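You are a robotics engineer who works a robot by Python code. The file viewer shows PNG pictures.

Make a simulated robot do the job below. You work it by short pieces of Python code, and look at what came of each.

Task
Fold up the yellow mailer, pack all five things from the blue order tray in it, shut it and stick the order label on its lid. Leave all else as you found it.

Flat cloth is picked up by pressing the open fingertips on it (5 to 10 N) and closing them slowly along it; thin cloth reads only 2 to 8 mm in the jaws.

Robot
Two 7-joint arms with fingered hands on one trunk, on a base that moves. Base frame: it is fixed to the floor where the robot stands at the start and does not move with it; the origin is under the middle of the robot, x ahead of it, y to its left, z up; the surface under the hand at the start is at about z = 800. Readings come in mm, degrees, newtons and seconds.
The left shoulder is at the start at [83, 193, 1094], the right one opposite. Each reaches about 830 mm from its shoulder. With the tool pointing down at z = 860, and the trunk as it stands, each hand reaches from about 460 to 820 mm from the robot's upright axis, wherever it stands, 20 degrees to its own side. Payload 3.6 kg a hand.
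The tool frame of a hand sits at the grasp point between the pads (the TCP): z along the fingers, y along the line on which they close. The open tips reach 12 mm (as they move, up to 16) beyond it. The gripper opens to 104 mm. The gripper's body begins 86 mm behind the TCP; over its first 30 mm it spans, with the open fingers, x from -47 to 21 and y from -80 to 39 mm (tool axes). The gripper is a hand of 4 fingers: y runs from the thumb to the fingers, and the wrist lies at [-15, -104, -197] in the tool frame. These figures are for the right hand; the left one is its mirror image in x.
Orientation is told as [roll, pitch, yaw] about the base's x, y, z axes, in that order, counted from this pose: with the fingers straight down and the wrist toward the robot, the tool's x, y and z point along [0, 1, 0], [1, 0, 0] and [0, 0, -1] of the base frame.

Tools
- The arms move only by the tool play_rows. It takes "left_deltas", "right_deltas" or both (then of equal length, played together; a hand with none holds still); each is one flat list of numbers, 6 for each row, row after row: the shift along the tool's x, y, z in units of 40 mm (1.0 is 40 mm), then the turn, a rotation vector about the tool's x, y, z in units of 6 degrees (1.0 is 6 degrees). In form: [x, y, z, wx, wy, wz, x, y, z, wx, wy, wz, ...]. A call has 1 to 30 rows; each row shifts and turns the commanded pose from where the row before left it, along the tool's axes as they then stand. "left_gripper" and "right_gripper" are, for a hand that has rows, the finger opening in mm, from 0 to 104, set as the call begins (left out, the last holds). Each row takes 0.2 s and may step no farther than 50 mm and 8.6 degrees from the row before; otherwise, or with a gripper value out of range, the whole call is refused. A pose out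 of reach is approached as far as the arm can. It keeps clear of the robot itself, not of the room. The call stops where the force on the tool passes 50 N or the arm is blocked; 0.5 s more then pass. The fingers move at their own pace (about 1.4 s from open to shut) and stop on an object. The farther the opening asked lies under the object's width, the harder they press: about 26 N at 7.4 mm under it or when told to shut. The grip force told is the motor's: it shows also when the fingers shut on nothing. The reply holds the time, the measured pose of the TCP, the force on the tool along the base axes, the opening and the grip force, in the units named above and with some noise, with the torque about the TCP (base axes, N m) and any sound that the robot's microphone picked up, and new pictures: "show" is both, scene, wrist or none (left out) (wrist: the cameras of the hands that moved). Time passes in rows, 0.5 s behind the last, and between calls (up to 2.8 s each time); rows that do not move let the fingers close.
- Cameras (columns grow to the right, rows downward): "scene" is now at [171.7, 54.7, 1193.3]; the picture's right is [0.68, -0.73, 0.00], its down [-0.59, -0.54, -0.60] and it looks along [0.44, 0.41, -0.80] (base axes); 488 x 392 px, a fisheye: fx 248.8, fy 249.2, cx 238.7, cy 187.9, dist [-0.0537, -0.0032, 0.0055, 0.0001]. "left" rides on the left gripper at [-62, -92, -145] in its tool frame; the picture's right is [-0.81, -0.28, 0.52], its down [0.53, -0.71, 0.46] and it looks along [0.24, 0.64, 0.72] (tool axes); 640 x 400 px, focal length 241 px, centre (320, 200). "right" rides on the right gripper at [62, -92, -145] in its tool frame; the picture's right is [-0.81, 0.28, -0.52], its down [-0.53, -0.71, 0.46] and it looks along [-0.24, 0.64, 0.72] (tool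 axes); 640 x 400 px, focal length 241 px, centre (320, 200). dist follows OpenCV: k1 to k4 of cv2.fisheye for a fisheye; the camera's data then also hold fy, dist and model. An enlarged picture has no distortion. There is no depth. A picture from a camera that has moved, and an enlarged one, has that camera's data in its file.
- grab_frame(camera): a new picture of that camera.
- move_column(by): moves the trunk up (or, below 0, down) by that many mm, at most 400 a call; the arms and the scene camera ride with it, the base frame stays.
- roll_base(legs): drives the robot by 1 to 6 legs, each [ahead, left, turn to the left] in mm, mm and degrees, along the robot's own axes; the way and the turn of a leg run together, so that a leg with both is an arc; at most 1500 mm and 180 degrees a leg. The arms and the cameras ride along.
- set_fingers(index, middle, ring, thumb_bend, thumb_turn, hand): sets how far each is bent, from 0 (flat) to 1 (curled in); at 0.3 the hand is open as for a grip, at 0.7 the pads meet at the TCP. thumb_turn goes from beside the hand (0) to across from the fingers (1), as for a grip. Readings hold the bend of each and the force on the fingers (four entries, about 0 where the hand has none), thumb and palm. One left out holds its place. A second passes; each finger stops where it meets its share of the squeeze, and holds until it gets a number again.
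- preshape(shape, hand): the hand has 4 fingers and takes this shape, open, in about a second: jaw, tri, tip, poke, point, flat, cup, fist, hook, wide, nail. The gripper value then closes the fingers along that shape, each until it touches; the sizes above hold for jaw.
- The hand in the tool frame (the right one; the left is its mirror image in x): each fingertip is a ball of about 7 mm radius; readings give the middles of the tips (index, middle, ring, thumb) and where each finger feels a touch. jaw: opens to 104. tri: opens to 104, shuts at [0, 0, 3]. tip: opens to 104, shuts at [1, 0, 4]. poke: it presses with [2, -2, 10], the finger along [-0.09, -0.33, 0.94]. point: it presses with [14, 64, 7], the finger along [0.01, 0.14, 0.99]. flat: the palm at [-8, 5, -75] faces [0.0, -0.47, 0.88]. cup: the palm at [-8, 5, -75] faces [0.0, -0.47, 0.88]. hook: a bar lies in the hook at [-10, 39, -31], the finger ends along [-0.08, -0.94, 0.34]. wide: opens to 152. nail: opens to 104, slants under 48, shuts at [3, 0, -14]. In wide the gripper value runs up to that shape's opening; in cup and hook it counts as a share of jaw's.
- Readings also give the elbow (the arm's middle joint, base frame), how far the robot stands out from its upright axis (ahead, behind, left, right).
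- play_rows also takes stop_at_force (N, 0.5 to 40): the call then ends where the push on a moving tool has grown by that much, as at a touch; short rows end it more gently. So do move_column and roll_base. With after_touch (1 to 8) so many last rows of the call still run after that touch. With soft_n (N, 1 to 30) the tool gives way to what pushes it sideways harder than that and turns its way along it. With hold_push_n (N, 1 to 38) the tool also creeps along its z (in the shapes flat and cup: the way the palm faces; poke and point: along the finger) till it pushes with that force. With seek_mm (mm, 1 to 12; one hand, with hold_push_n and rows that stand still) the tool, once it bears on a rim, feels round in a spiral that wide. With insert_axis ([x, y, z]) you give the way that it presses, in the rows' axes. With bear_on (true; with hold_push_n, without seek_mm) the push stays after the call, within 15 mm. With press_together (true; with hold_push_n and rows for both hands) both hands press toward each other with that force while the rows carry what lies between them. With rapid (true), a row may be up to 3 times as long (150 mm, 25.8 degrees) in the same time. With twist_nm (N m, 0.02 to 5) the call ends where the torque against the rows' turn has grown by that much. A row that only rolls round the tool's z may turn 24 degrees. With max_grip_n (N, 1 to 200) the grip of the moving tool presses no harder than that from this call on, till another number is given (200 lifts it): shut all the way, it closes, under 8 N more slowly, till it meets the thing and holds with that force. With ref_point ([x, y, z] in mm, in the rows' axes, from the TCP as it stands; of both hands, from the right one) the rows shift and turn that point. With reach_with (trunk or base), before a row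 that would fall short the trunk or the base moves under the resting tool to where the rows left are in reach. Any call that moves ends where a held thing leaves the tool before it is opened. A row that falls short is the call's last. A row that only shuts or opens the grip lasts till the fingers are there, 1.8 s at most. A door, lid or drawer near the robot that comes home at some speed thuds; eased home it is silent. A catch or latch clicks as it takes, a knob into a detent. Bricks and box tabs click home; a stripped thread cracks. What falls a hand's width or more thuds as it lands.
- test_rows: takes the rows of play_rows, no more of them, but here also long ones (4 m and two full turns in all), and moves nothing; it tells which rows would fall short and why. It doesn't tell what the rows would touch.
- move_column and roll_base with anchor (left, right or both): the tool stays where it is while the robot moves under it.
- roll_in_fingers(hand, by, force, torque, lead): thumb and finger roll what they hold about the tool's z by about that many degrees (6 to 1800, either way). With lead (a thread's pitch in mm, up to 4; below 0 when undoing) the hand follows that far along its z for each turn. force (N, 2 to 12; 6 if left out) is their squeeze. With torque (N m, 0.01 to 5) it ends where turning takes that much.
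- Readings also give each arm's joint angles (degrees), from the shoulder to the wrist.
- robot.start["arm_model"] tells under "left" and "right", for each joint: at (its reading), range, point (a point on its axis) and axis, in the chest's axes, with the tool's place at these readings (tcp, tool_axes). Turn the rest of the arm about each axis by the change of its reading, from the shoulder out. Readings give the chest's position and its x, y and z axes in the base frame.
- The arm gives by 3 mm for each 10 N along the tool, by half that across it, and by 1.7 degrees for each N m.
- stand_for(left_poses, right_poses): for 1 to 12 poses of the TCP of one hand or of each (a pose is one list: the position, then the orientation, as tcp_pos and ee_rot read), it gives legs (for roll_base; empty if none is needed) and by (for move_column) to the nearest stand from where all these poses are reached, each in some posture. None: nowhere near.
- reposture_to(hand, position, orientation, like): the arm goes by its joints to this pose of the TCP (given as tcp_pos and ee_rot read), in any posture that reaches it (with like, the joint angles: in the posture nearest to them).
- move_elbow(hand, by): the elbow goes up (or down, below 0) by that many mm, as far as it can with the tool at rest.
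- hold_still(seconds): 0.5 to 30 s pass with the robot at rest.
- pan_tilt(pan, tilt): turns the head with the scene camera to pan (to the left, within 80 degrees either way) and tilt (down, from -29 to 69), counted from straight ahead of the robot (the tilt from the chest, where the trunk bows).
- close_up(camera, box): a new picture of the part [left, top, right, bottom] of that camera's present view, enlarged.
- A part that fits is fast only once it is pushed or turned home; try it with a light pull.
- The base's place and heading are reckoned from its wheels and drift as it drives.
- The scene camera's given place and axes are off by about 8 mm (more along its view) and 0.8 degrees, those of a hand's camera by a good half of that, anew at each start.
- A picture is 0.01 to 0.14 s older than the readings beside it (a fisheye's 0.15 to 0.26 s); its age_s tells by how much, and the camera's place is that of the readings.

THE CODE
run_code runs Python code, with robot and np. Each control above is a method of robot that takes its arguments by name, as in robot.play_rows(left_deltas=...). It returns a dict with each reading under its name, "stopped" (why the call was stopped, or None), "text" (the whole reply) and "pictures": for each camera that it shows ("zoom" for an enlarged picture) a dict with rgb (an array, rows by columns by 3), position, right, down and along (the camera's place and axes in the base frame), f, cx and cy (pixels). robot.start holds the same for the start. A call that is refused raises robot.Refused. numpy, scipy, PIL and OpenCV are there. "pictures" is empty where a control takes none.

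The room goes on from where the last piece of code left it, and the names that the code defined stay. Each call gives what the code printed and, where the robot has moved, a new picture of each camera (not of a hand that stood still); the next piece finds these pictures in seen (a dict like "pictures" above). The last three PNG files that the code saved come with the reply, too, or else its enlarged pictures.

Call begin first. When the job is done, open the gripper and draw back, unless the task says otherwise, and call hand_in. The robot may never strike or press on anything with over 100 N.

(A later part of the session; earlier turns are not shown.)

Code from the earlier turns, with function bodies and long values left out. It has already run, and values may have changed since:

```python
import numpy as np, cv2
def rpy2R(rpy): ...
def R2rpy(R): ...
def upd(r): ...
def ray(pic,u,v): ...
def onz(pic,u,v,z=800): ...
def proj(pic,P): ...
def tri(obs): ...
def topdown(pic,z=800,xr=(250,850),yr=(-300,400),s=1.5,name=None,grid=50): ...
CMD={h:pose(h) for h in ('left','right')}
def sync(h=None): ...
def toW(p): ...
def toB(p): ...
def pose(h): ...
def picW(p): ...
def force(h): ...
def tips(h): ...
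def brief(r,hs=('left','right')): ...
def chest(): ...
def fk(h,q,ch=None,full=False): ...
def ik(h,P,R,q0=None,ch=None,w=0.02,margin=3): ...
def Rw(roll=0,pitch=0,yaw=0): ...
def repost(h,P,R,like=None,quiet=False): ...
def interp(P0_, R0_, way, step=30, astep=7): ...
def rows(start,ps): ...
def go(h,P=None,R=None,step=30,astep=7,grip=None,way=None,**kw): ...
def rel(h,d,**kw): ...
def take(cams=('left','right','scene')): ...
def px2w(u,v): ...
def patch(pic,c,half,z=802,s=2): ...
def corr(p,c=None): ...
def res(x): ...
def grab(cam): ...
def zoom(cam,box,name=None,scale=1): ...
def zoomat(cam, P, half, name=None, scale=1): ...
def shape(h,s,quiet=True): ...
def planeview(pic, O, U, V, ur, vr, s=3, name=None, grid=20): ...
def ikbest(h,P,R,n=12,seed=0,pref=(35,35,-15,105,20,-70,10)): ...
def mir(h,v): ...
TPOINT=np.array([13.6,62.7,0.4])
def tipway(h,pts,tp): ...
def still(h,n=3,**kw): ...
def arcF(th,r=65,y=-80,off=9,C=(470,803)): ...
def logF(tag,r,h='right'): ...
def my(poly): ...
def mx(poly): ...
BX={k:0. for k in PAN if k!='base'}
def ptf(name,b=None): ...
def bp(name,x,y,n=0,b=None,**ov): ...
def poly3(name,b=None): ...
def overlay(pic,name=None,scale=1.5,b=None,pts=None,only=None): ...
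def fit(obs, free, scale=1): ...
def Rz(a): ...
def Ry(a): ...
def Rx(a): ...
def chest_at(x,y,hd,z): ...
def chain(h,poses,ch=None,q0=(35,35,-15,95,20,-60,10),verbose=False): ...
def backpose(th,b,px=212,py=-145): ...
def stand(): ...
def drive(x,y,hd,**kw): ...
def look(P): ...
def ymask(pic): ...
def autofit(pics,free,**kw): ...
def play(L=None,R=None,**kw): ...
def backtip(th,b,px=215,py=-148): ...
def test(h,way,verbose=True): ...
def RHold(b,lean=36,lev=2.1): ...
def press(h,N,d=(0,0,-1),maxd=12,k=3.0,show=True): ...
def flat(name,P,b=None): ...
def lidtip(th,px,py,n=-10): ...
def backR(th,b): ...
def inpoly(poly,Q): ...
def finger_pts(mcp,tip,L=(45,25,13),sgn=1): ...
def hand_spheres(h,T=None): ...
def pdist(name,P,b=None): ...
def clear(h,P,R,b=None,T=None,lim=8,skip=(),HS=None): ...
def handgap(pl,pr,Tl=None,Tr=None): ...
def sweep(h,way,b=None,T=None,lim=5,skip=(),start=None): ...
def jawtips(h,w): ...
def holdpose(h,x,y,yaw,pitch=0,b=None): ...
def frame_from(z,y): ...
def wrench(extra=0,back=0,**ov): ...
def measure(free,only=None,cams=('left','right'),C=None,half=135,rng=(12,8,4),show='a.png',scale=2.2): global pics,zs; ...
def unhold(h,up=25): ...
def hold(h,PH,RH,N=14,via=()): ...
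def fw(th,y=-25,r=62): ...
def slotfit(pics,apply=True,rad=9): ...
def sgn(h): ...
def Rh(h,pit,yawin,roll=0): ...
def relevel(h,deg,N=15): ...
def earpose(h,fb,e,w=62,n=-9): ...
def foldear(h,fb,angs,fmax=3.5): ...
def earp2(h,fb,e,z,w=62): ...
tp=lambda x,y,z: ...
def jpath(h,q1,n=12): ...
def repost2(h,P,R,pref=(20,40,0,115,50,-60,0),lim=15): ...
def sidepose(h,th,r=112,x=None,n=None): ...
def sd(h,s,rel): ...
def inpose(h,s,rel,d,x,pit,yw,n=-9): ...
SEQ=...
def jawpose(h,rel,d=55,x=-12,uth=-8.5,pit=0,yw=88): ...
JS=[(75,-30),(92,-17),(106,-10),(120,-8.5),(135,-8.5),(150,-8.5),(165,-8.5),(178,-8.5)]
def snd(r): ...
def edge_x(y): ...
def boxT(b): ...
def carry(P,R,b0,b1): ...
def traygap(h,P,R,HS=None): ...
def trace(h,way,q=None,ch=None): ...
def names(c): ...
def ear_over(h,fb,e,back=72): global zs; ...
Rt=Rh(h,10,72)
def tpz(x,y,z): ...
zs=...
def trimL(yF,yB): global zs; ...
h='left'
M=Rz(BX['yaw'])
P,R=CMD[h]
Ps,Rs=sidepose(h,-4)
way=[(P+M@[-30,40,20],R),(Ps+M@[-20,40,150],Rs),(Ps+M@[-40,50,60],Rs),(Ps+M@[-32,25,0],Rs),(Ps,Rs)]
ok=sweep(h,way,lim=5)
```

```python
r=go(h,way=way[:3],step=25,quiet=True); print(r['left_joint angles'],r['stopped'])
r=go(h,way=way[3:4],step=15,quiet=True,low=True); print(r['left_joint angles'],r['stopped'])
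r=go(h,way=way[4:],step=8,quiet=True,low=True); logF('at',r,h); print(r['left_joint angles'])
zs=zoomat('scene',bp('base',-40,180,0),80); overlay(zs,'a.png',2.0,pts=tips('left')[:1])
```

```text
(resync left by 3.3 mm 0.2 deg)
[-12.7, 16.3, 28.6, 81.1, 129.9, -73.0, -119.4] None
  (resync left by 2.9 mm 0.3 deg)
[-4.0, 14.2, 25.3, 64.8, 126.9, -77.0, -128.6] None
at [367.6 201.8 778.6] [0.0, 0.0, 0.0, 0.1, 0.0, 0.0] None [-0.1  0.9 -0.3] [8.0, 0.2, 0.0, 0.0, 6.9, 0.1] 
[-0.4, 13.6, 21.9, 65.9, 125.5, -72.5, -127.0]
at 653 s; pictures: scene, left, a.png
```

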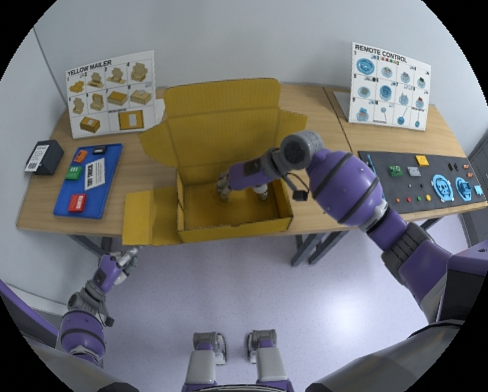

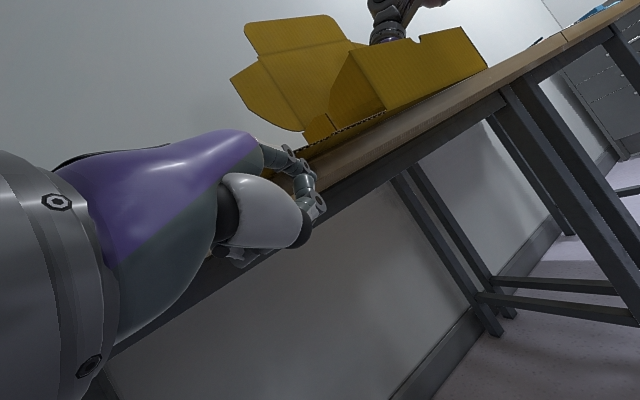

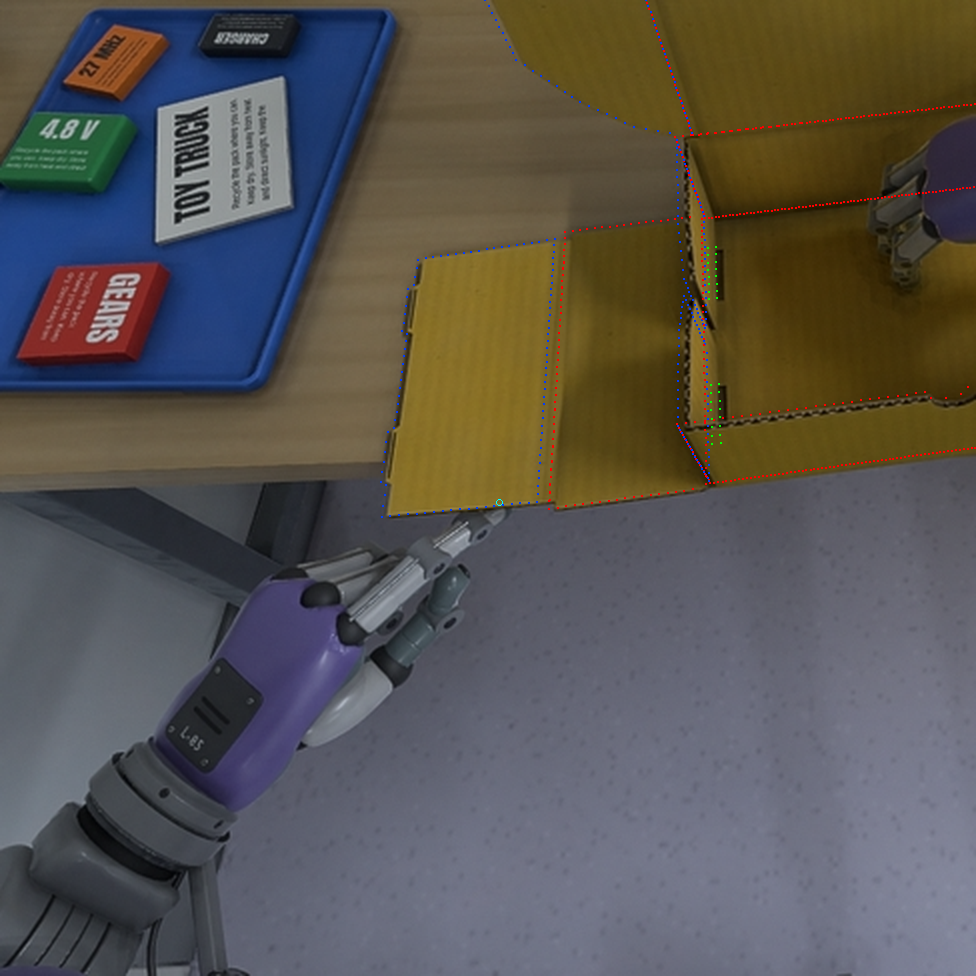

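```python
for t in (0,4,9,15,22,31,42):
    r=go(h,way=[sidepose(h,t)],step=6,quiet=True,low=True); logF(t,r,h)
    if r['stopped'] or max(r['left_finger forces'])>5: break
BX['sL']=t
zs=zoomat('scene',bp('base',-20,160,30),70); overlay(zs,'a.png',2.0,pts=tips('left')[:1])
```

```text
0 [367.4 202.  785.1] [0.2, 0.0, 0.0, 0.0, 0.1, 0.0] None [ 0.   0.  -0.6] [7.2, 0.0, 0.1, 0.0, 7.9, 0.0] 
4 [367.9 203.4 793. ] [0.5, 0.1, 0.1, 0.0, 0.0, 0.0] [[-12.4, 65.9, -23.6], None, None, None] [ 0.2  0.3 -0.5] [7.3, 0.0, 0.0, 0.1, 8.1, 0.0] 
  (resync left by 2.8 mm 0.5 deg)
9 [368.8 204.4 802.9] [0.8, 0.0, 0.0, 0.0, 0.0, 0.0] [[-13.2, 65.0, -23.8], None, None, None] [ 0.6  0.3 -0.8] [7.9, 0.0, 0.1, 0.1, 7.7, 0.0] 
15 [370.7 204.  817.5] [1.1, 0.1, 0.1, 0.0, 0.0, 0.0] [[-14.7, 66.4, -25.6], None, None, None] [-0.4 -0.6 -0.8] [7.5, 0.0, 0.0, 0.0, 8.2, 0.0] 
22 [375.9 200.3 830.4] [1.1, 0.0, 0.1, 0.0, 0.1, 0.0] [[-15.5, 62.4, -31.2], None, None, None] [-1.  -0.1 -1.5] [7.3, 0.0, 0.1, 0.0, 8.3, 0.0] 
31 [383.8 195.6 847.8] [1.3, 0.1, 0.0, 0.0, 0.1, 0.0] [[-16.7, 66.8, -18.8], None, None, None] [-0.3  0.3 -0.5] [7.8, 0.1, 0.0, 0.0, 7.7, 0.0] 
42 [396.1 186.3 868.2] [1.3, 0.1, 0.0, 0.1, 0.0, 0.0] [[-18.0, 69.1, -3.3], None, None, None] [-0.4 -0.4 -1.3] [7.1, 0.0, 0.1, 0.0, 8.3, 0.0]
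at 660 s; pictures: scene, left, a.png
```

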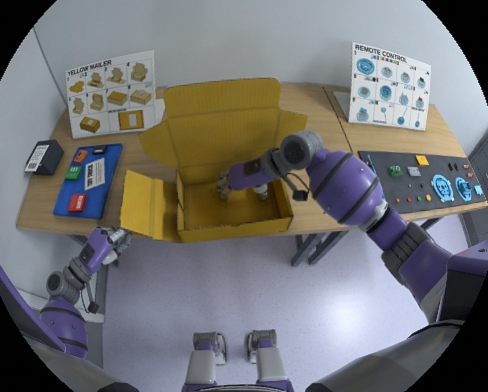

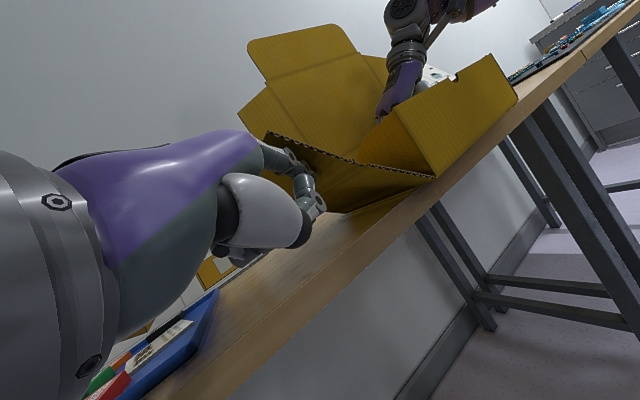

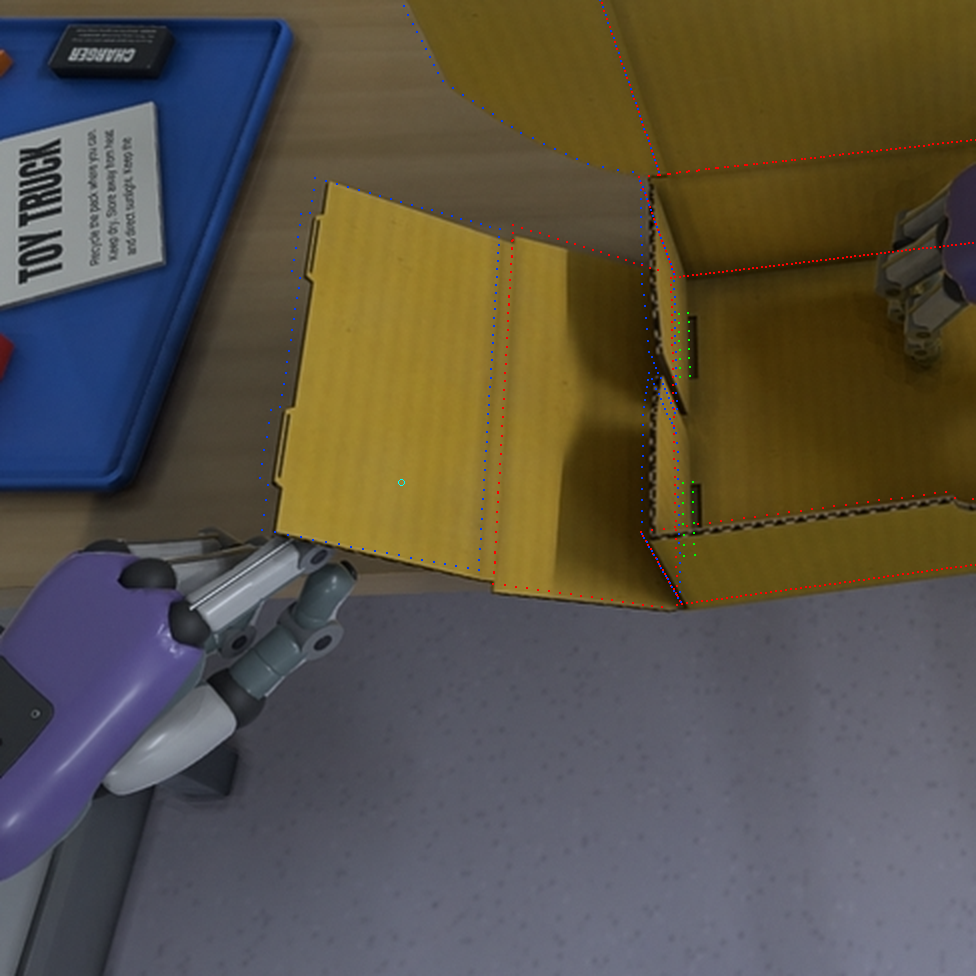

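```python
for s_ in SEQ[:6]:
    r=go(h,way=[inpose(h,*s_)],step=6,quiet=True); logF(s_[:2],r,h)
    if r['stopped'] or max(r['left_finger forces'])>4.5: break
BX.update(sd(h,s_[0],s_[1])); print(r['left_joint angles'])
zs=zoomat('scene',bp('base',0,120,70),70); overlay(zs,'a.png',2.0,pts=tips('left')[:1])
pr=grab('right'); overlay(pr,'b.png',1.5)
```

```text
(54, 12) [404.2 164.7 898.2] [1.0, 0.0, 0.1, 0.0, 0.0, 0.1] [[-17.8, 68.6, 4.9], None, None, None] [0.3 0.1 0.2] [7.3, 0.0, 0.1, 0.0, 8.3, 0.0] 
(66, 12) [415.9 149.3 917. ] [0.9, 0.1, 0.0, 0.0, 0.0, 0.0] [[-18.1, 67.2, 5.1], None, None, None] [-1.1  0.6 -1. ] [7.8, 0.0, 0.1, 0.0, 7.6, 0.1] 
(78, 12) [429.6 126.2 932.5] [0.9, 0.0, 0.0, 0.0, 0.0, 0.0] [[-19.4, 69.2, 5.6], None, None, None] [-0.   0.9 -0.1] [6.8, 0.1, 0.0, 0.1, 8.3, 0.1] 
(88, 14) [441.9 102.2 940.6] [0.8, 0.1, 0.1, 0.1, 0.0, 0.0] [[-17.4, 69.3, 4.6], None, None, None] [-0.3  0.8 -0.6] [8.2, 0.0, 0.0, 0.0, 7.3, 0.0] 
(90, 32) [452.8  83.  938.2] [2.1, 0.0, 0.1, 0.1, 0.0, 0.1] [[-17.6, 63.5, 6.7], None, None, None] [-0.9  1.4 -0.3] [7.3, 0.1, 0.0, 0.0, 7.7, 0.0] 
(90, 52) [460.6  60.9 929.7] [1.7, 0.0, 0.0, 0.1, 0.1, 0.0] [[-19.4, 69.8, 4.0], None, None, None] [-0.2  1.6  0.6] [7.1, 0.0, 0.1, 0.1, 8.0, 0.0] 
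[16.1, 43.0, -11.9, 123.1, 68.8, -55.1, -31.6]
at 668 s; pictures: scene, left, a.png, b.png
```

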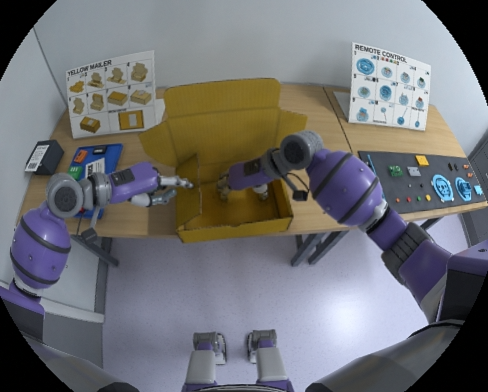

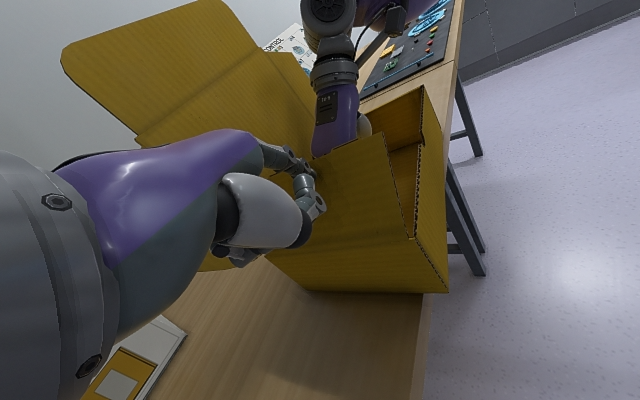

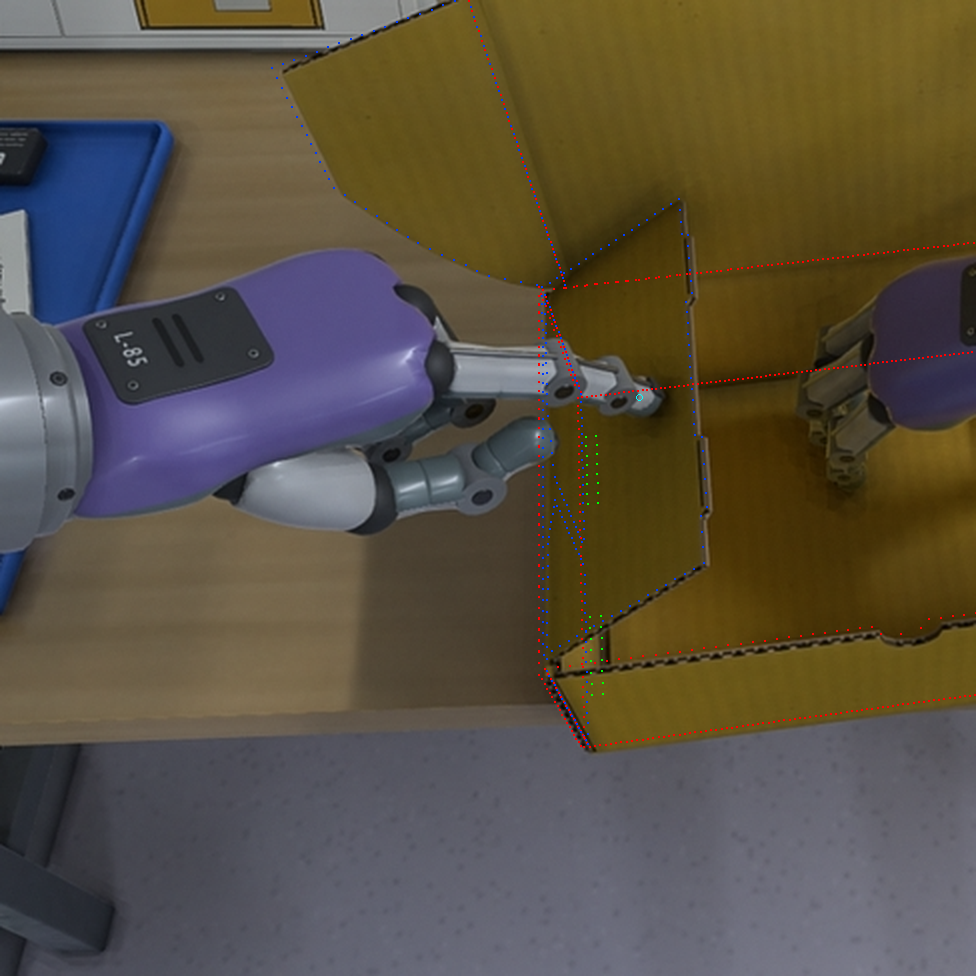

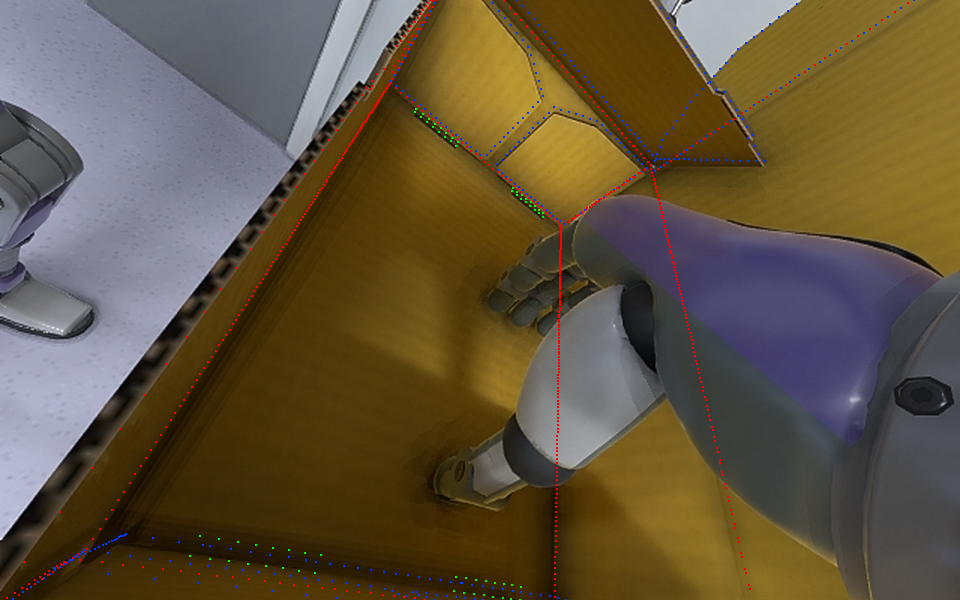

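```python
h='left'
Pq,Rq=inpose(h,90,62,57,-12,-5,87); b=dict(BX); b.update(sd(h,90,62))
print(flat('base',Pq),clear(h,Pq,Rq,b,lim=8),handgap((Pq,Rq),CMD['right']))
Tj=jawtips(h,104); print(clear(h,Pq,Rq,b,T=Tj,lim=8))
W=[]
for rel_,ut in JS:
    (P_,R_),w=jawpose(h,rel_,uth=ut,x=0); b.update(sd(h,90,rel_)); W.append((P_,R_))
    print(rel_,np.round(flat('base',P_)),round(w),clear(h,P_,R_,b,T=jawtips(h,w),lim=6),handgap((P_,R_),CMD['right'],Tl=jawtips(h,w)))
print(test(h,[(Pq,Rq)]+W))
```

```text
[ -1.7 138.9 113.8] iL/idx3 0 (71, 'idx3', 'palm')
iL/mid3 -0, iL/idx3 -0, iL/ring3 3
75 [ -4. 112. 109.] 70 iL/mid3 -0, iL/idx3 0, iL/ring3 4 (60, 'idx2', 'palm')
92 [ -4. 103.  93.] 62 iL/mid3 -0, iL/idx3 0, iL/ring3 4 (51, 'idx2', 'palm')
106 [-4. 99. 79.] 55 iL/mid3 -0, iL/idx3 0, sL/th3 2, pL/th3 2, iL/ring3 4 (45, 'ring2', 'idx1')
120 [ -4. 100.  65.] 50 iL/mid3 -0, sL/th3 0, iL/idx3 0, eFL/th3 2, iL/ring3 3, pL/th3 5 (41, 'ring2', 'idx1')
135 [ -4. 104.  52.] 44 iL/mid3 -0, sL/th3 0, iL/idx3 0, eFL/th3 2, iL/ring3 3, eBL/th3 6 (41, 'ring2', 'idx1')
150 [ -3. 109.  41.] 34 iL/mid3 -0, sL/th3 0, iL/idx3 0, iL/ring3 2, eFL/th3 2, eBL/th3 6 (47, 'ring2', 'idx1')
165 [ -3. 115.  32.] 21 iL/mid3 -0, sL/th3 0, iL/idx3 0, iL/ring3 1, eFL/th3 2, eBL/th3 6 (53, 'ring1', 'idx1')
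178 [ -3. 121.  28.] 9 iL/mid3 -0, iL/ring3 0, iL/idx3 0, sL/th3 0, iL/mid2 2, eFL/th3 2, eBL/th3 5 (63, 'ring1', 'idx1')
every row is in reach
True
at 668 s; pictures: scene
```

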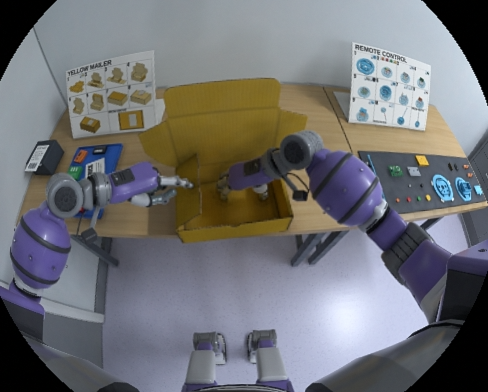

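```python
r=go(h,way=[inpose(h,90,56,57,-10,-12,74),(Pq,Rq)],step=5,astep=4,quiet=True); logF('sq',r,h)
r=shape(h,'jaw'); r=still(h,5,grip=104,quiet=True,max_grip_n=12); logF('jaw',r,h)
for rel_,ut in JS[:6]:
    (P,R),w=jawpose(h,rel_,uth=ut,x=0)
    r=go(h,P,R,grip=w,step=4.5,quiet=True); logF(rel_,r,h)
    print('    ',[np.round(flat('base',t)) for t in tips(h)],snd(r))
    if r['stopped'] or max(r['left_finger forces'])>6: break
BX.update(sd(h,90,rel_))
zs=zoomat('scene',bp('base',0,120,70),70); overlay(zs,'a.png',2.0,pts=tips('left'))
pr=grab('right'); overlay(pr,'b.png',1.5)
```

```text
sq [457.9  56.1 919.9] [1.9, 0.1, 0.0, 0.0, 0.0, 0.0] [[-10.9, 66.8, 6.4], None, None, None] [0.  0.1 1.7] [6.9, 0.1, 0.0, 0.0, 7.8, 0.1] 
jaw [465.2  60.8 918.5] [0.0, 2.1, 0.0, 0.0, 0.0, 0.0] [None, [7.3, 62.7, 11.0], None, None] [-0.2  1.4  0.6] [7.4, 0.0, 0.0, 0.0, 7.7, 0.0] 
75 [462.   48.7 908.4] [1.7, 0.1, 0.1, 0.0, 0.1, 0.1] [[-11.0, 45.5, 12.2], None, None, None] [0.4 0.9 1.1] [8.1, 0.0, 0.0, 0.1, 6.9, 0.1] 
     [array([ -9.,  68., 106.]), array([ 10.,  69., 106.]), array([ 26.,  69., 110.]), array([ -4., 153., 107.])] []
92 [464.1  46.  891.9] [0.5, 1.1, 0.0, 0.0, 0.0, 0.0] [[-9.6, 42.0, 12.1], [9.1, 37.9, 11.4], None, None] [-0.5  0.8  1.8] [7.1, 0.0, 0.0, 0.0, 7.8, 0.0] 
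     [array([-8., 64., 90.]), array([ 9., 65., 90.]), array([26., 64., 93.]), array([ -5., 141.,  91.])] []
106 [464.1  44.5 876.7] [0.0, 1.9, 0.1, 0.0, 0.0, 0.0] [None, [12.5, 32.2, 12.1], None, None] [-0.7  1.4  2.4] [7.6, 0.0, 0.0, 0.0, 7.1, 0.0] 
     [array([-8., 63., 74.]), array([10., 65., 74.]), array([26., 63., 78.]), array([ -5., 134.,  76.])] []
120 [463.8  53.9 863.7] [0.0, 1.5, 0.0, 0.0, 2.1, 0.0] [None, [15.0, 27.0, 11.5], None, [0.6, -24.9, 2.7]] [0.2 2.3 2.6] [7.2, 0.1, 0.0, 0.0, 7.9, 0.1] 
     [array([-6., 72., 61.]), array([10., 73., 62.]), array([26., 76., 66.]), array([ -3., 131.,  63.])] []
135 [462.4  54.9 850.5] [0.1, 2.2, 0.1, 0.1, 1.1, 0.1] [None, [15.2, 28.3, 12.1], None, [-0.4, -23.3, 2.9]] [ 0.4 -0.3  2.5] [6.9, 0.1, 0.0, 0.0, 7.9, 0.0] 
     [array([-7., 74., 48.]), array([10., 75., 48.]), array([26., 75., 53.]), array([ -3., 133.,  49.])] []
150 [460.9  65.7 841.4] [2.1, 0.3, 0.4, 0.0, 5.1, 0.0] [[-5.5, 18.3, 6.0], [10.4, 19.1, 6.8], [27.5, 17.6, 2.8], [0.0, -18.9, 1.3]] [-1.8  2.3  2.4] [7.4, 0.0, 0.1, 0.0, 7.8, 0.1] 
     [array([-6., 84., 39.]), array([10., 83., 39.]), array([26., 85., 41.]), array([ -2., 130.,  39.])] []
at 681 s; pictures: scene, left, a.png, b.png
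```

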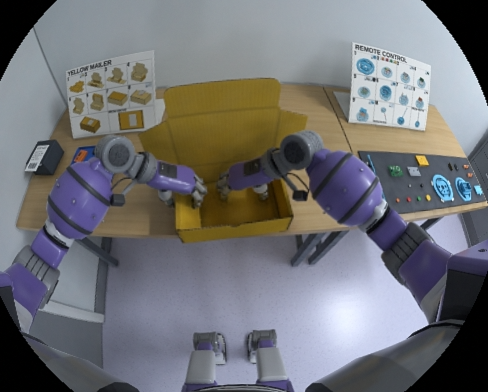

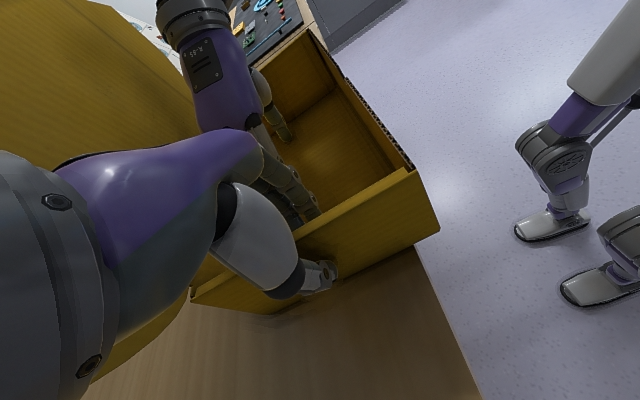

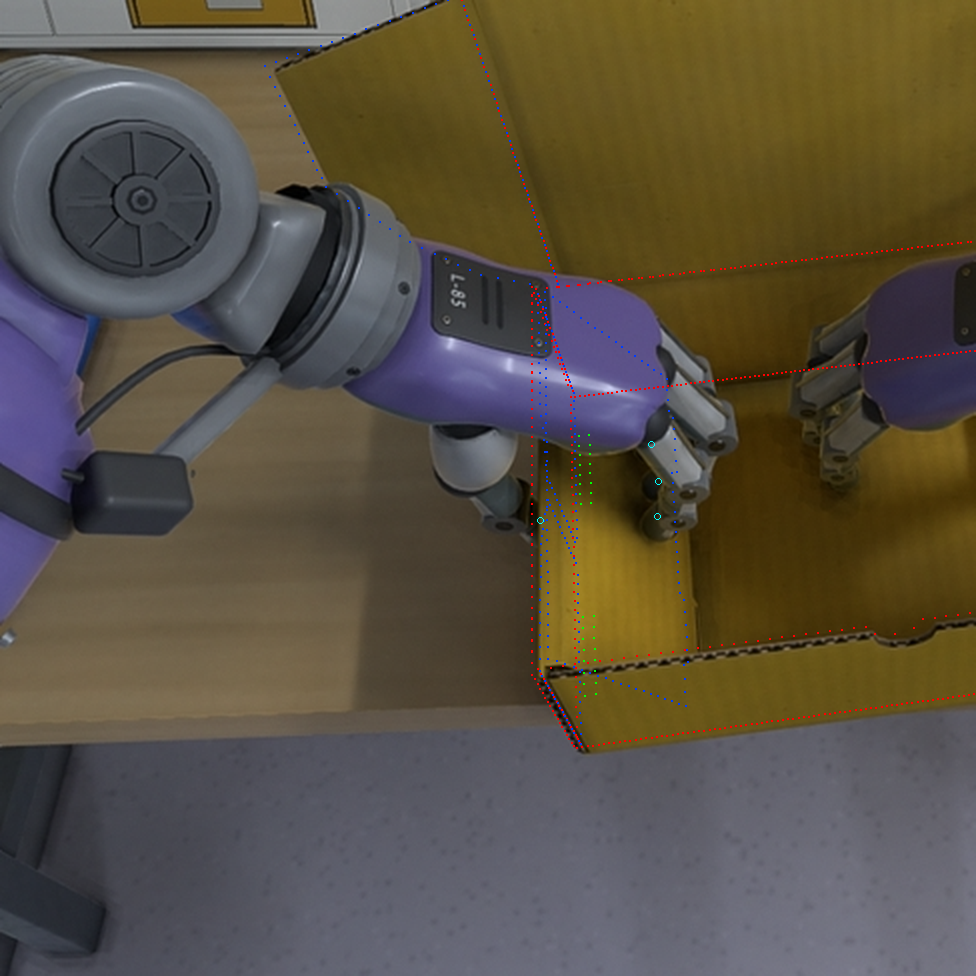

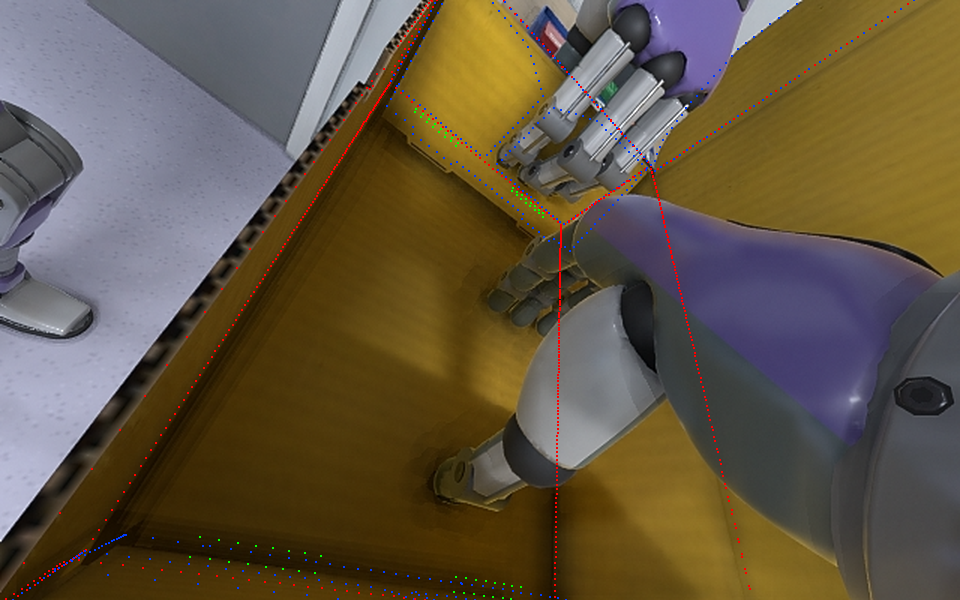

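```python
P,R=CMD[h]; M=Rz(BX['yaw']); fb_=flat('base',P); print(fb_)
r=go(h,bp('base',fb_[0],111,38),R,grip=22,step=1.5,quiet=True,max_grip_n=15); logF('a',r,h); print('   ',[np.round(flat('base',t)) for t in tips(h)],r['left_grip_width'],snd(r))
P=CMD[h][0].copy()
for i in range(8):
    f=M.T@force(h)
    P=P+M@[0,np.clip(f[1]*0.25+0.8,-1.5,1.5) if f[1]>-6 else 0,np.clip((f[2]+3)*0.25,-1,1.5)]
    r=go(h,P,R,step=0.5,quiet=True,grip=0,max_grip_n=[18,22,25,200][min(i,3)]); logF(i,r,h); print('   ',[np.round(flat('base',t)) for t in tips(h)],r['left_grip_width'],snd(r))
    if snd(r) or r['left_grip_width']<9.2 or r['stopped']: break
pr=zoom('right',[240,20,440,170],'c.png',1.3)
```

```text
[ -3.3 108.5  40.7]
a [457.5  76.1 837.9] [3.5, 0.9, 0.5, 0.0, 12.3, 0.0] [[-6.3, 11.0, 3.8], [11.4, 11.8, 4.6], [27.7, 11.9, 2.7], [-0.7, -12.4, 1.6]] [-2.2  6.9  6.4] [7.8, 0.0, 0.1, 0.0, 7.2, 0.0] 
    [array([-7., 95., 36.]), array([10., 94., 35.]), array([26., 96., 39.]), array([ -3., 130.,  37.])] 25.5 []
0 [456.7  78.  839.4] [6.3, 2.8, 1.9, 0.1, 15.5, 0.1] [[-5.8, 11.7, 4.4], [11.7, 12.2, 3.5], [27.8, 11.4, 0.7], [0.4, -12.0, 1.9]] [-1.5  3.9  2.8] [7.7, 0.0, 0.0, 0.0, 7.4, 0.1] 
    [array([-8., 97., 37.]), array([10., 95., 37.]), array([26., 97., 40.]), array([ -2., 129.,  38.])] 22.6 []
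1 [456.   79.1 840.7] [7.2, 4.0, 1.7, 0.0, 17.4, 0.0] [[-6.1, 11.0, 3.7], [12.0, 11.1, 5.7], [26.8, 11.0, 1.2], [-0.2, -10.2, 1.8]] [-1.   3.5  0.5] [7.9, 0.0, 0.1, 0.0, 7.0, 0.0] 
    [array([-8., 99., 38.]), array([ 9., 98., 39.]), array([25., 99., 41.]), array([ -3., 130.,  39.])] 21.6 []
2 [454.7  81.1 839.8] [9.9, 7.0, 2.0, 0.0, 20.5, 0.1] [[-4.7, 10.4, 4.3], [12.8, 11.0, 5.7], [27.4, 10.1, 0.9], [-0.1, -11.7, 2.0]] [-1.   1.5 -0.6] [6.8, 0.0, 0.1, 0.1, 8.0, 0.1] 
    [array([ -9., 101.,  37.]), array([ 7., 99., 37.]), array([23., 99., 40.]), array([ -5., 131.,  39.])] 17.8 []
3 [456.2  81.8 840.2] [9.6, 5.7, 2.7, 0.0, 20.9, 0.0] [[-5.5, 9.7, 4.3], [10.6, 10.9, 3.6], [27.2, 10.2, 1.3], [0.6, -11.1, 2.3]] [-1.4  1.1  0.9] [7.8, 0.0, 0.1, 0.0, 7.1, 0.0] 
    [array([ -7., 101.,  38.]), array([  8., 100.,  38.]), array([ 25., 100.,  41.]), array([ -3., 130.,  38.])] 17.4 []
4 [457.1  83.4 841.4] [9.3, 5.3, 2.7, 0.0, 19.2, 0.0] [[-5.1, 9.7, 3.4], [9.0, 10.3, 3.2], [26.4, 10.6, -0.4], [0.0, -9.2, 1.8]] [-1.   1.3 -0.7] [9.2, 0.0, 0.1, 0.0, 7.0, 0.0] 
    [array([ -6., 102.,  39.]), array([  9., 101.,  39.]), array([ 26., 102.,  42.]), array([ -2., 130.,  40.])] 17.1 []
5 [452.8  86.  842.7] [9.6, 7.4, 2.1, 0.0, 19.5, 0.0] [[-7.0, 8.1, 4.1], [10.1, 8.0, 2.0], [28.2, 7.9, 0.2], [0.1, -8.1, 2.1]] [ 1.  -0.4 -1.3] [9.6, 0.0, 0.0, 0.1, 6.5, 0.0] 
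    [array([-10., 106.,  40.]), array([  8., 106.,  42.]), array([ 23., 105.,  45.]), array([ -4., 131.,  42.])] 15.2 []
6 [453.1  86.2 844.3] [9.1, 7.0, 1.7, 0.1, 19.0, 0.0] [[-6.3, 8.4, 3.8], [11.3, 7.6, 2.0], [28.2, 7.8, -0.1], [0.3, -7.5, 2.2]] [-0.9 -0.4  0. ] [9.6, 0.0, 0.0, 0.0, 6.0, 0.0] 
    [array([ -9., 106.,  42.]), array([  8., 106.,  42.]), array([ 25., 107.,  45.]), array([ -4., 130.,  41.])] 14.1 []
7 [453.3  88.2 843. ] [10.1, 6.8, 1.5, 0.0, 18.3, 0.0] [[-6.7, 5.7, 3.9], [9.9, 7.2, 2.3], [28.3, 6.6, -1.0], [-0.5, -6.5, 1.9]] [ 0.3 -0.4 -0.9] [9.7, 0.1, 0.0, 0.1, 6.3, 0.0] 
    [array([ -9., 108.,  41.]), array([  9., 108.,  43.]), array([ 27., 107.,  46.]), array([ -3., 131.,  42.])] 12.6 []
at 691 s; pictures: scene, left, c.png
```

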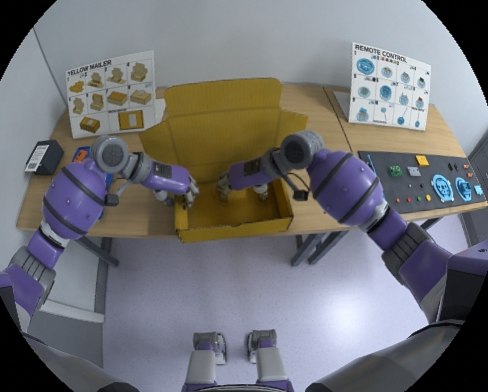

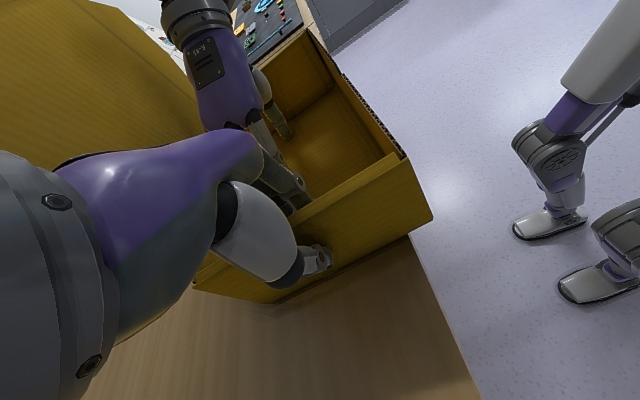

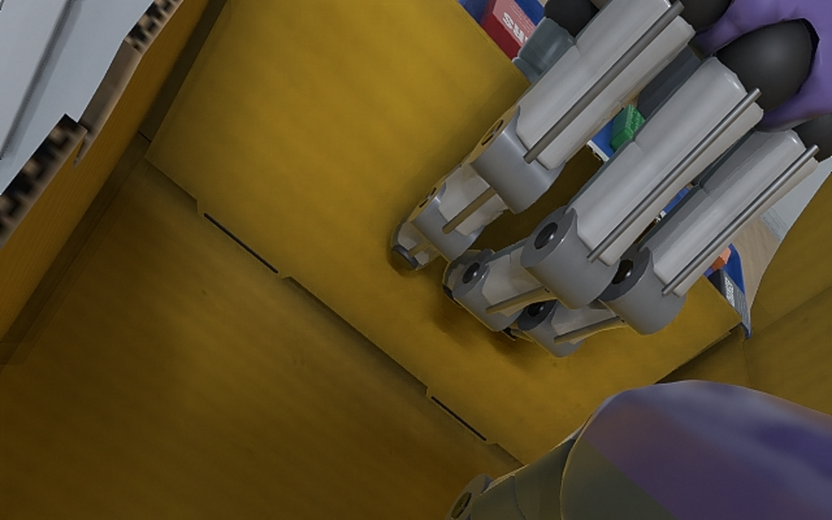

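```python
for i in range(7):
    f=M.T@force(h)
    P=P+M@[0,np.clip(f[1]*0.25+1.0,-1.5,1.5) if f[1]>-6 else 0,np.clip((f[2]+2)*0.25,-1,1.0)]
    r=go(h,P,R,step=0.4,quiet=True); logF(i,r,h); print('   ',[np.round(flat('base',t)) for t in tips(h)],r['left_grip_width'],snd(r))
    if snd(r) or r['left_grip_width']<8.9 or r['stopped']: break
pr=zoom('right',[240,20,440,170],'c.png',1.3)
```

```text
0 [451.6  90.5 843.9] [8.7, 8.6, 1.6, 0.1, 19.0, 0.1] [[-7.1, 4.9, 3.4], [12.5, 4.9, 2.3], [26.8, 5.9, -2.1], [-0.1, -5.0, 1.8]] [ 0.9  1.1 -2. ] [10.9, 0.0, 0.1, 0.0, 5.3, 0.0] 
    [array([-10., 111.,  42.]), array([  9., 111.,  43.]), array([ 24., 110.,  47.]), array([ -3., 129.,  43.])] 7.6 []
at 692 s; pictures: scene, left, c.png
```

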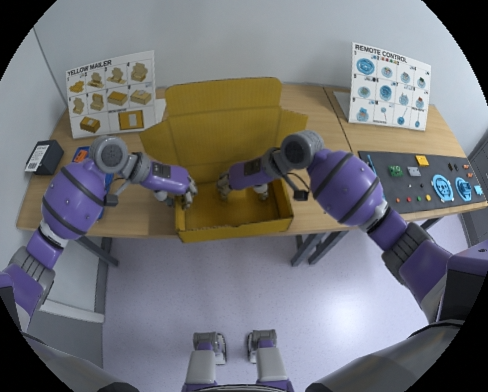

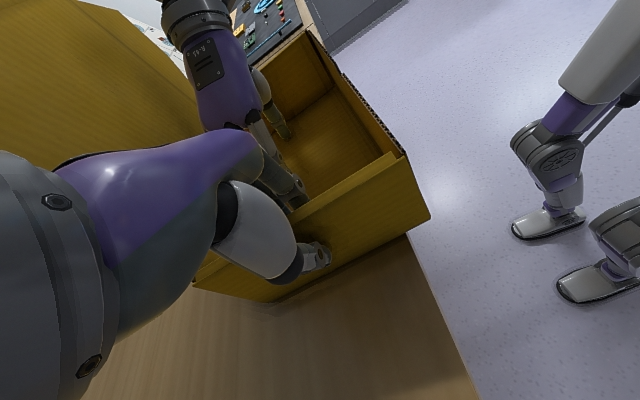

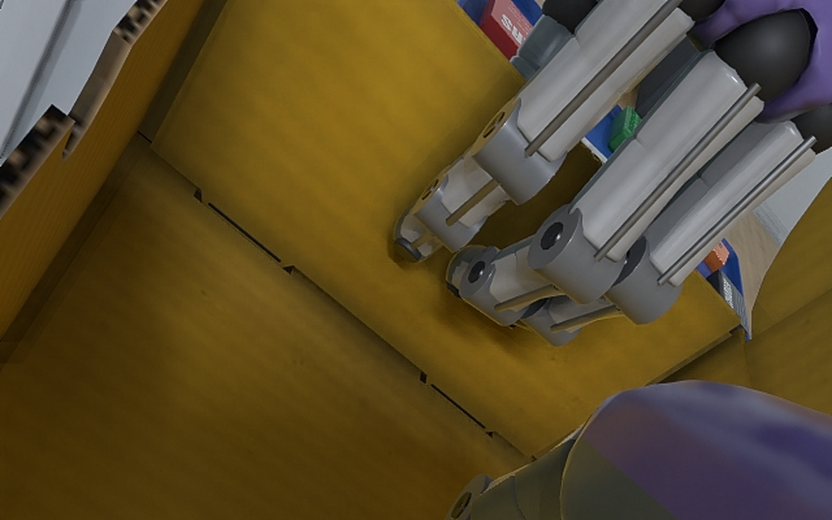

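```python
for i in range(5):
    P=P+[0,0,-1.5]
    r=go(h,P,R,step=0.75,quiet=True); logF(i,r,h); print('   ',r['left_grip_width'],snd(r))
    if force(h)[2]>5: break
for w in (14,24,40):
    r=still(h,3,grip=w,quiet=True); logF(w,r,h); print('   ',[np.round(flat('base',t)) for t in tips(h)],r['left_grip_width'],snd(r))
pr=zoom('right',[240,20,440,170],'c.png',1.3)
```

```text
0 [453.6  92.  842.5] [8.6, 8.8, 1.6, 0.0, 19.5, 0.0] [[-5.5, 4.8, 3.6], [10.0, 5.1, 1.2], [27.5, 6.4, -0.7], [0.6, -5.0, 2.3]] [-1.2 -0.1 -0.8] [8.6, 0.0, 0.0, 0.0, 6.2, 0.1] 
    7.9 []
1 [453.5  92.1 840.4] [8.7, 8.8, 1.7, 0.0, 20.1, 0.0] [[-5.6, 5.5, 2.9], [11.1, 5.4, 1.0], [26.8, 6.3, -0.9], [-0.2, -5.0, 1.8]] [-1.2  0.4  0.3] [6.9, 0.1, 0.1, 0.1, 7.3, 0.0] 
    8.0 []
2 [453.3  91.9 840.2] [8.8, 8.8, 1.5, 0.0, 20.9, 0.0] [[-4.9, 4.9, 3.0], [11.3, 5.7, 1.2], [27.0, 6.4, -1.5], [-0.3, -4.9, 2.5]] [-0.4  1.6  0. ] [5.8, 0.0, 0.1, 0.0, 9.6, 0.1] 
    8.0 []
3 [453.4  91.8 839.9] [9.0, 9.2, 1.5, 0.0, 21.5, 0.0] [[-4.9, 4.5, 3.2], [11.2, 5.0, 1.3], [26.9, 5.9, -1.6], [0.1, -5.6, 1.9]] [-1.1  2.   1. ] [6.4, 0.0, 0.0, 0.0, 8.8, 0.0] 
    8.4 []
4 [453.5  91.7 840.6] [9.2, 9.5, 1.6, 0.1, 21.8, 0.0] [[-5.1, 5.4, 3.2], [10.1, 4.7, 1.0], [26.6, 6.2, -1.3], [-0.3, -5.0, 1.5]] [-0.   1.3  3.2] [6.6, 0.1, 0.0, 0.0, 8.5, 0.1] 
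    8.4 []
14 [456.7  90.1 838.7] [0.2, 1.2, 0.1, 0.0, 0.7, 0.0] [None, [11.3, 4.9, 2.2], None, [0.3, -5.6, 1.1]] [ 0.6 -1.6  0.6] [7.2, 0.1, 0.0, 0.2, 8.4, 0.0] 
    [array([ -5., 109.,  36.]), array([ 10., 109.,  37.]), array([ 26., 109.,  41.]), array([ -1., 132.,  38.])] 13.6 ['heard: click, click']
24 [456.3  83.  837.4] [0.0, 0.1, 0.1, 0.0, 0.1, 0.0] None [ 0.6  0.4 -0.2] [7.2, 0.0, 0.1, 0.0, 8.3, 0.0] 
    [array([ -7., 102.,  35.]), array([ 10., 102.,  34.]), array([ 26., 102.,  39.]), array([ -2., 141.,  35.])] 23.2 []
40 [458.6  75.1 837.2] [0.0, 0.0, 0.1, 0.0, 0.0, 0.0] None [ 0.7  0.2 -0.2] [7.2, 0.0, 0.1, 0.0, 8.2, 0.0] 
    [array([-7., 94., 35.]), array([10., 94., 35.]), array([26., 94., 39.]), array([ -3., 149.,  36.])] 37.6 []
at 700 s; pictures: scene, left, c.png
```

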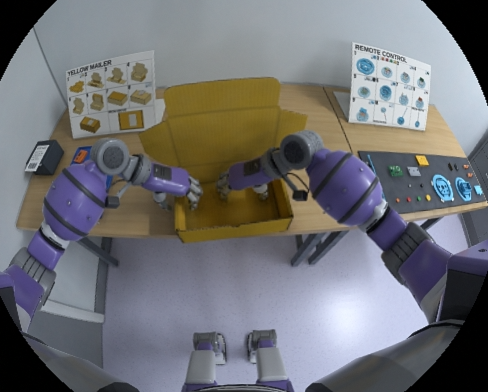

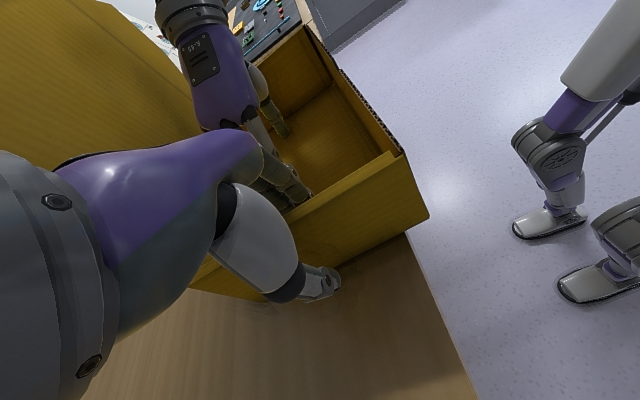

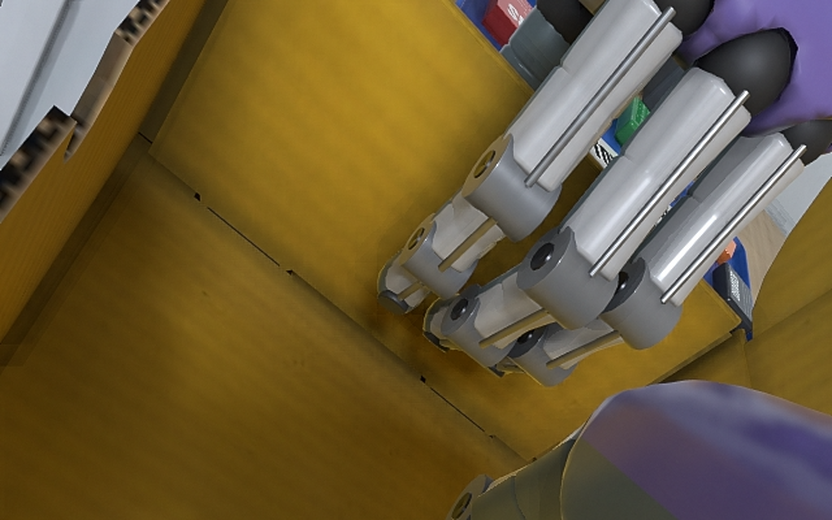

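```python
BX.update(sd('left',90,180)); BX['cy']-=3.4; BX['cx']+=1.2
sync('left'); unhold('right',20)
P,R=CMD['right']; Rg=Rh('right',0,89)
way=[(P+[0,0,85],R),(bp('base',-3,-121,115),Rg)]
print(sweep('right',way,lim=4),test('right',way+[(bp('base',-3,-121,40),Rg)]))
r=go('right',way=way,step=18,grip=40,quiet=True)
measure(['cx','cy','yaw'],half=135,show='a.png')
print(flat('base',CMD['left'][0]))
```

```text
every row is in reach
True True
{'cx': 488.1, 'cy': -17.1, 'yaw': 12.2} n 141 med 0.89
[ -4.9 123.5  38.6]
at 704 s; pictures: scene, right, a.png
```

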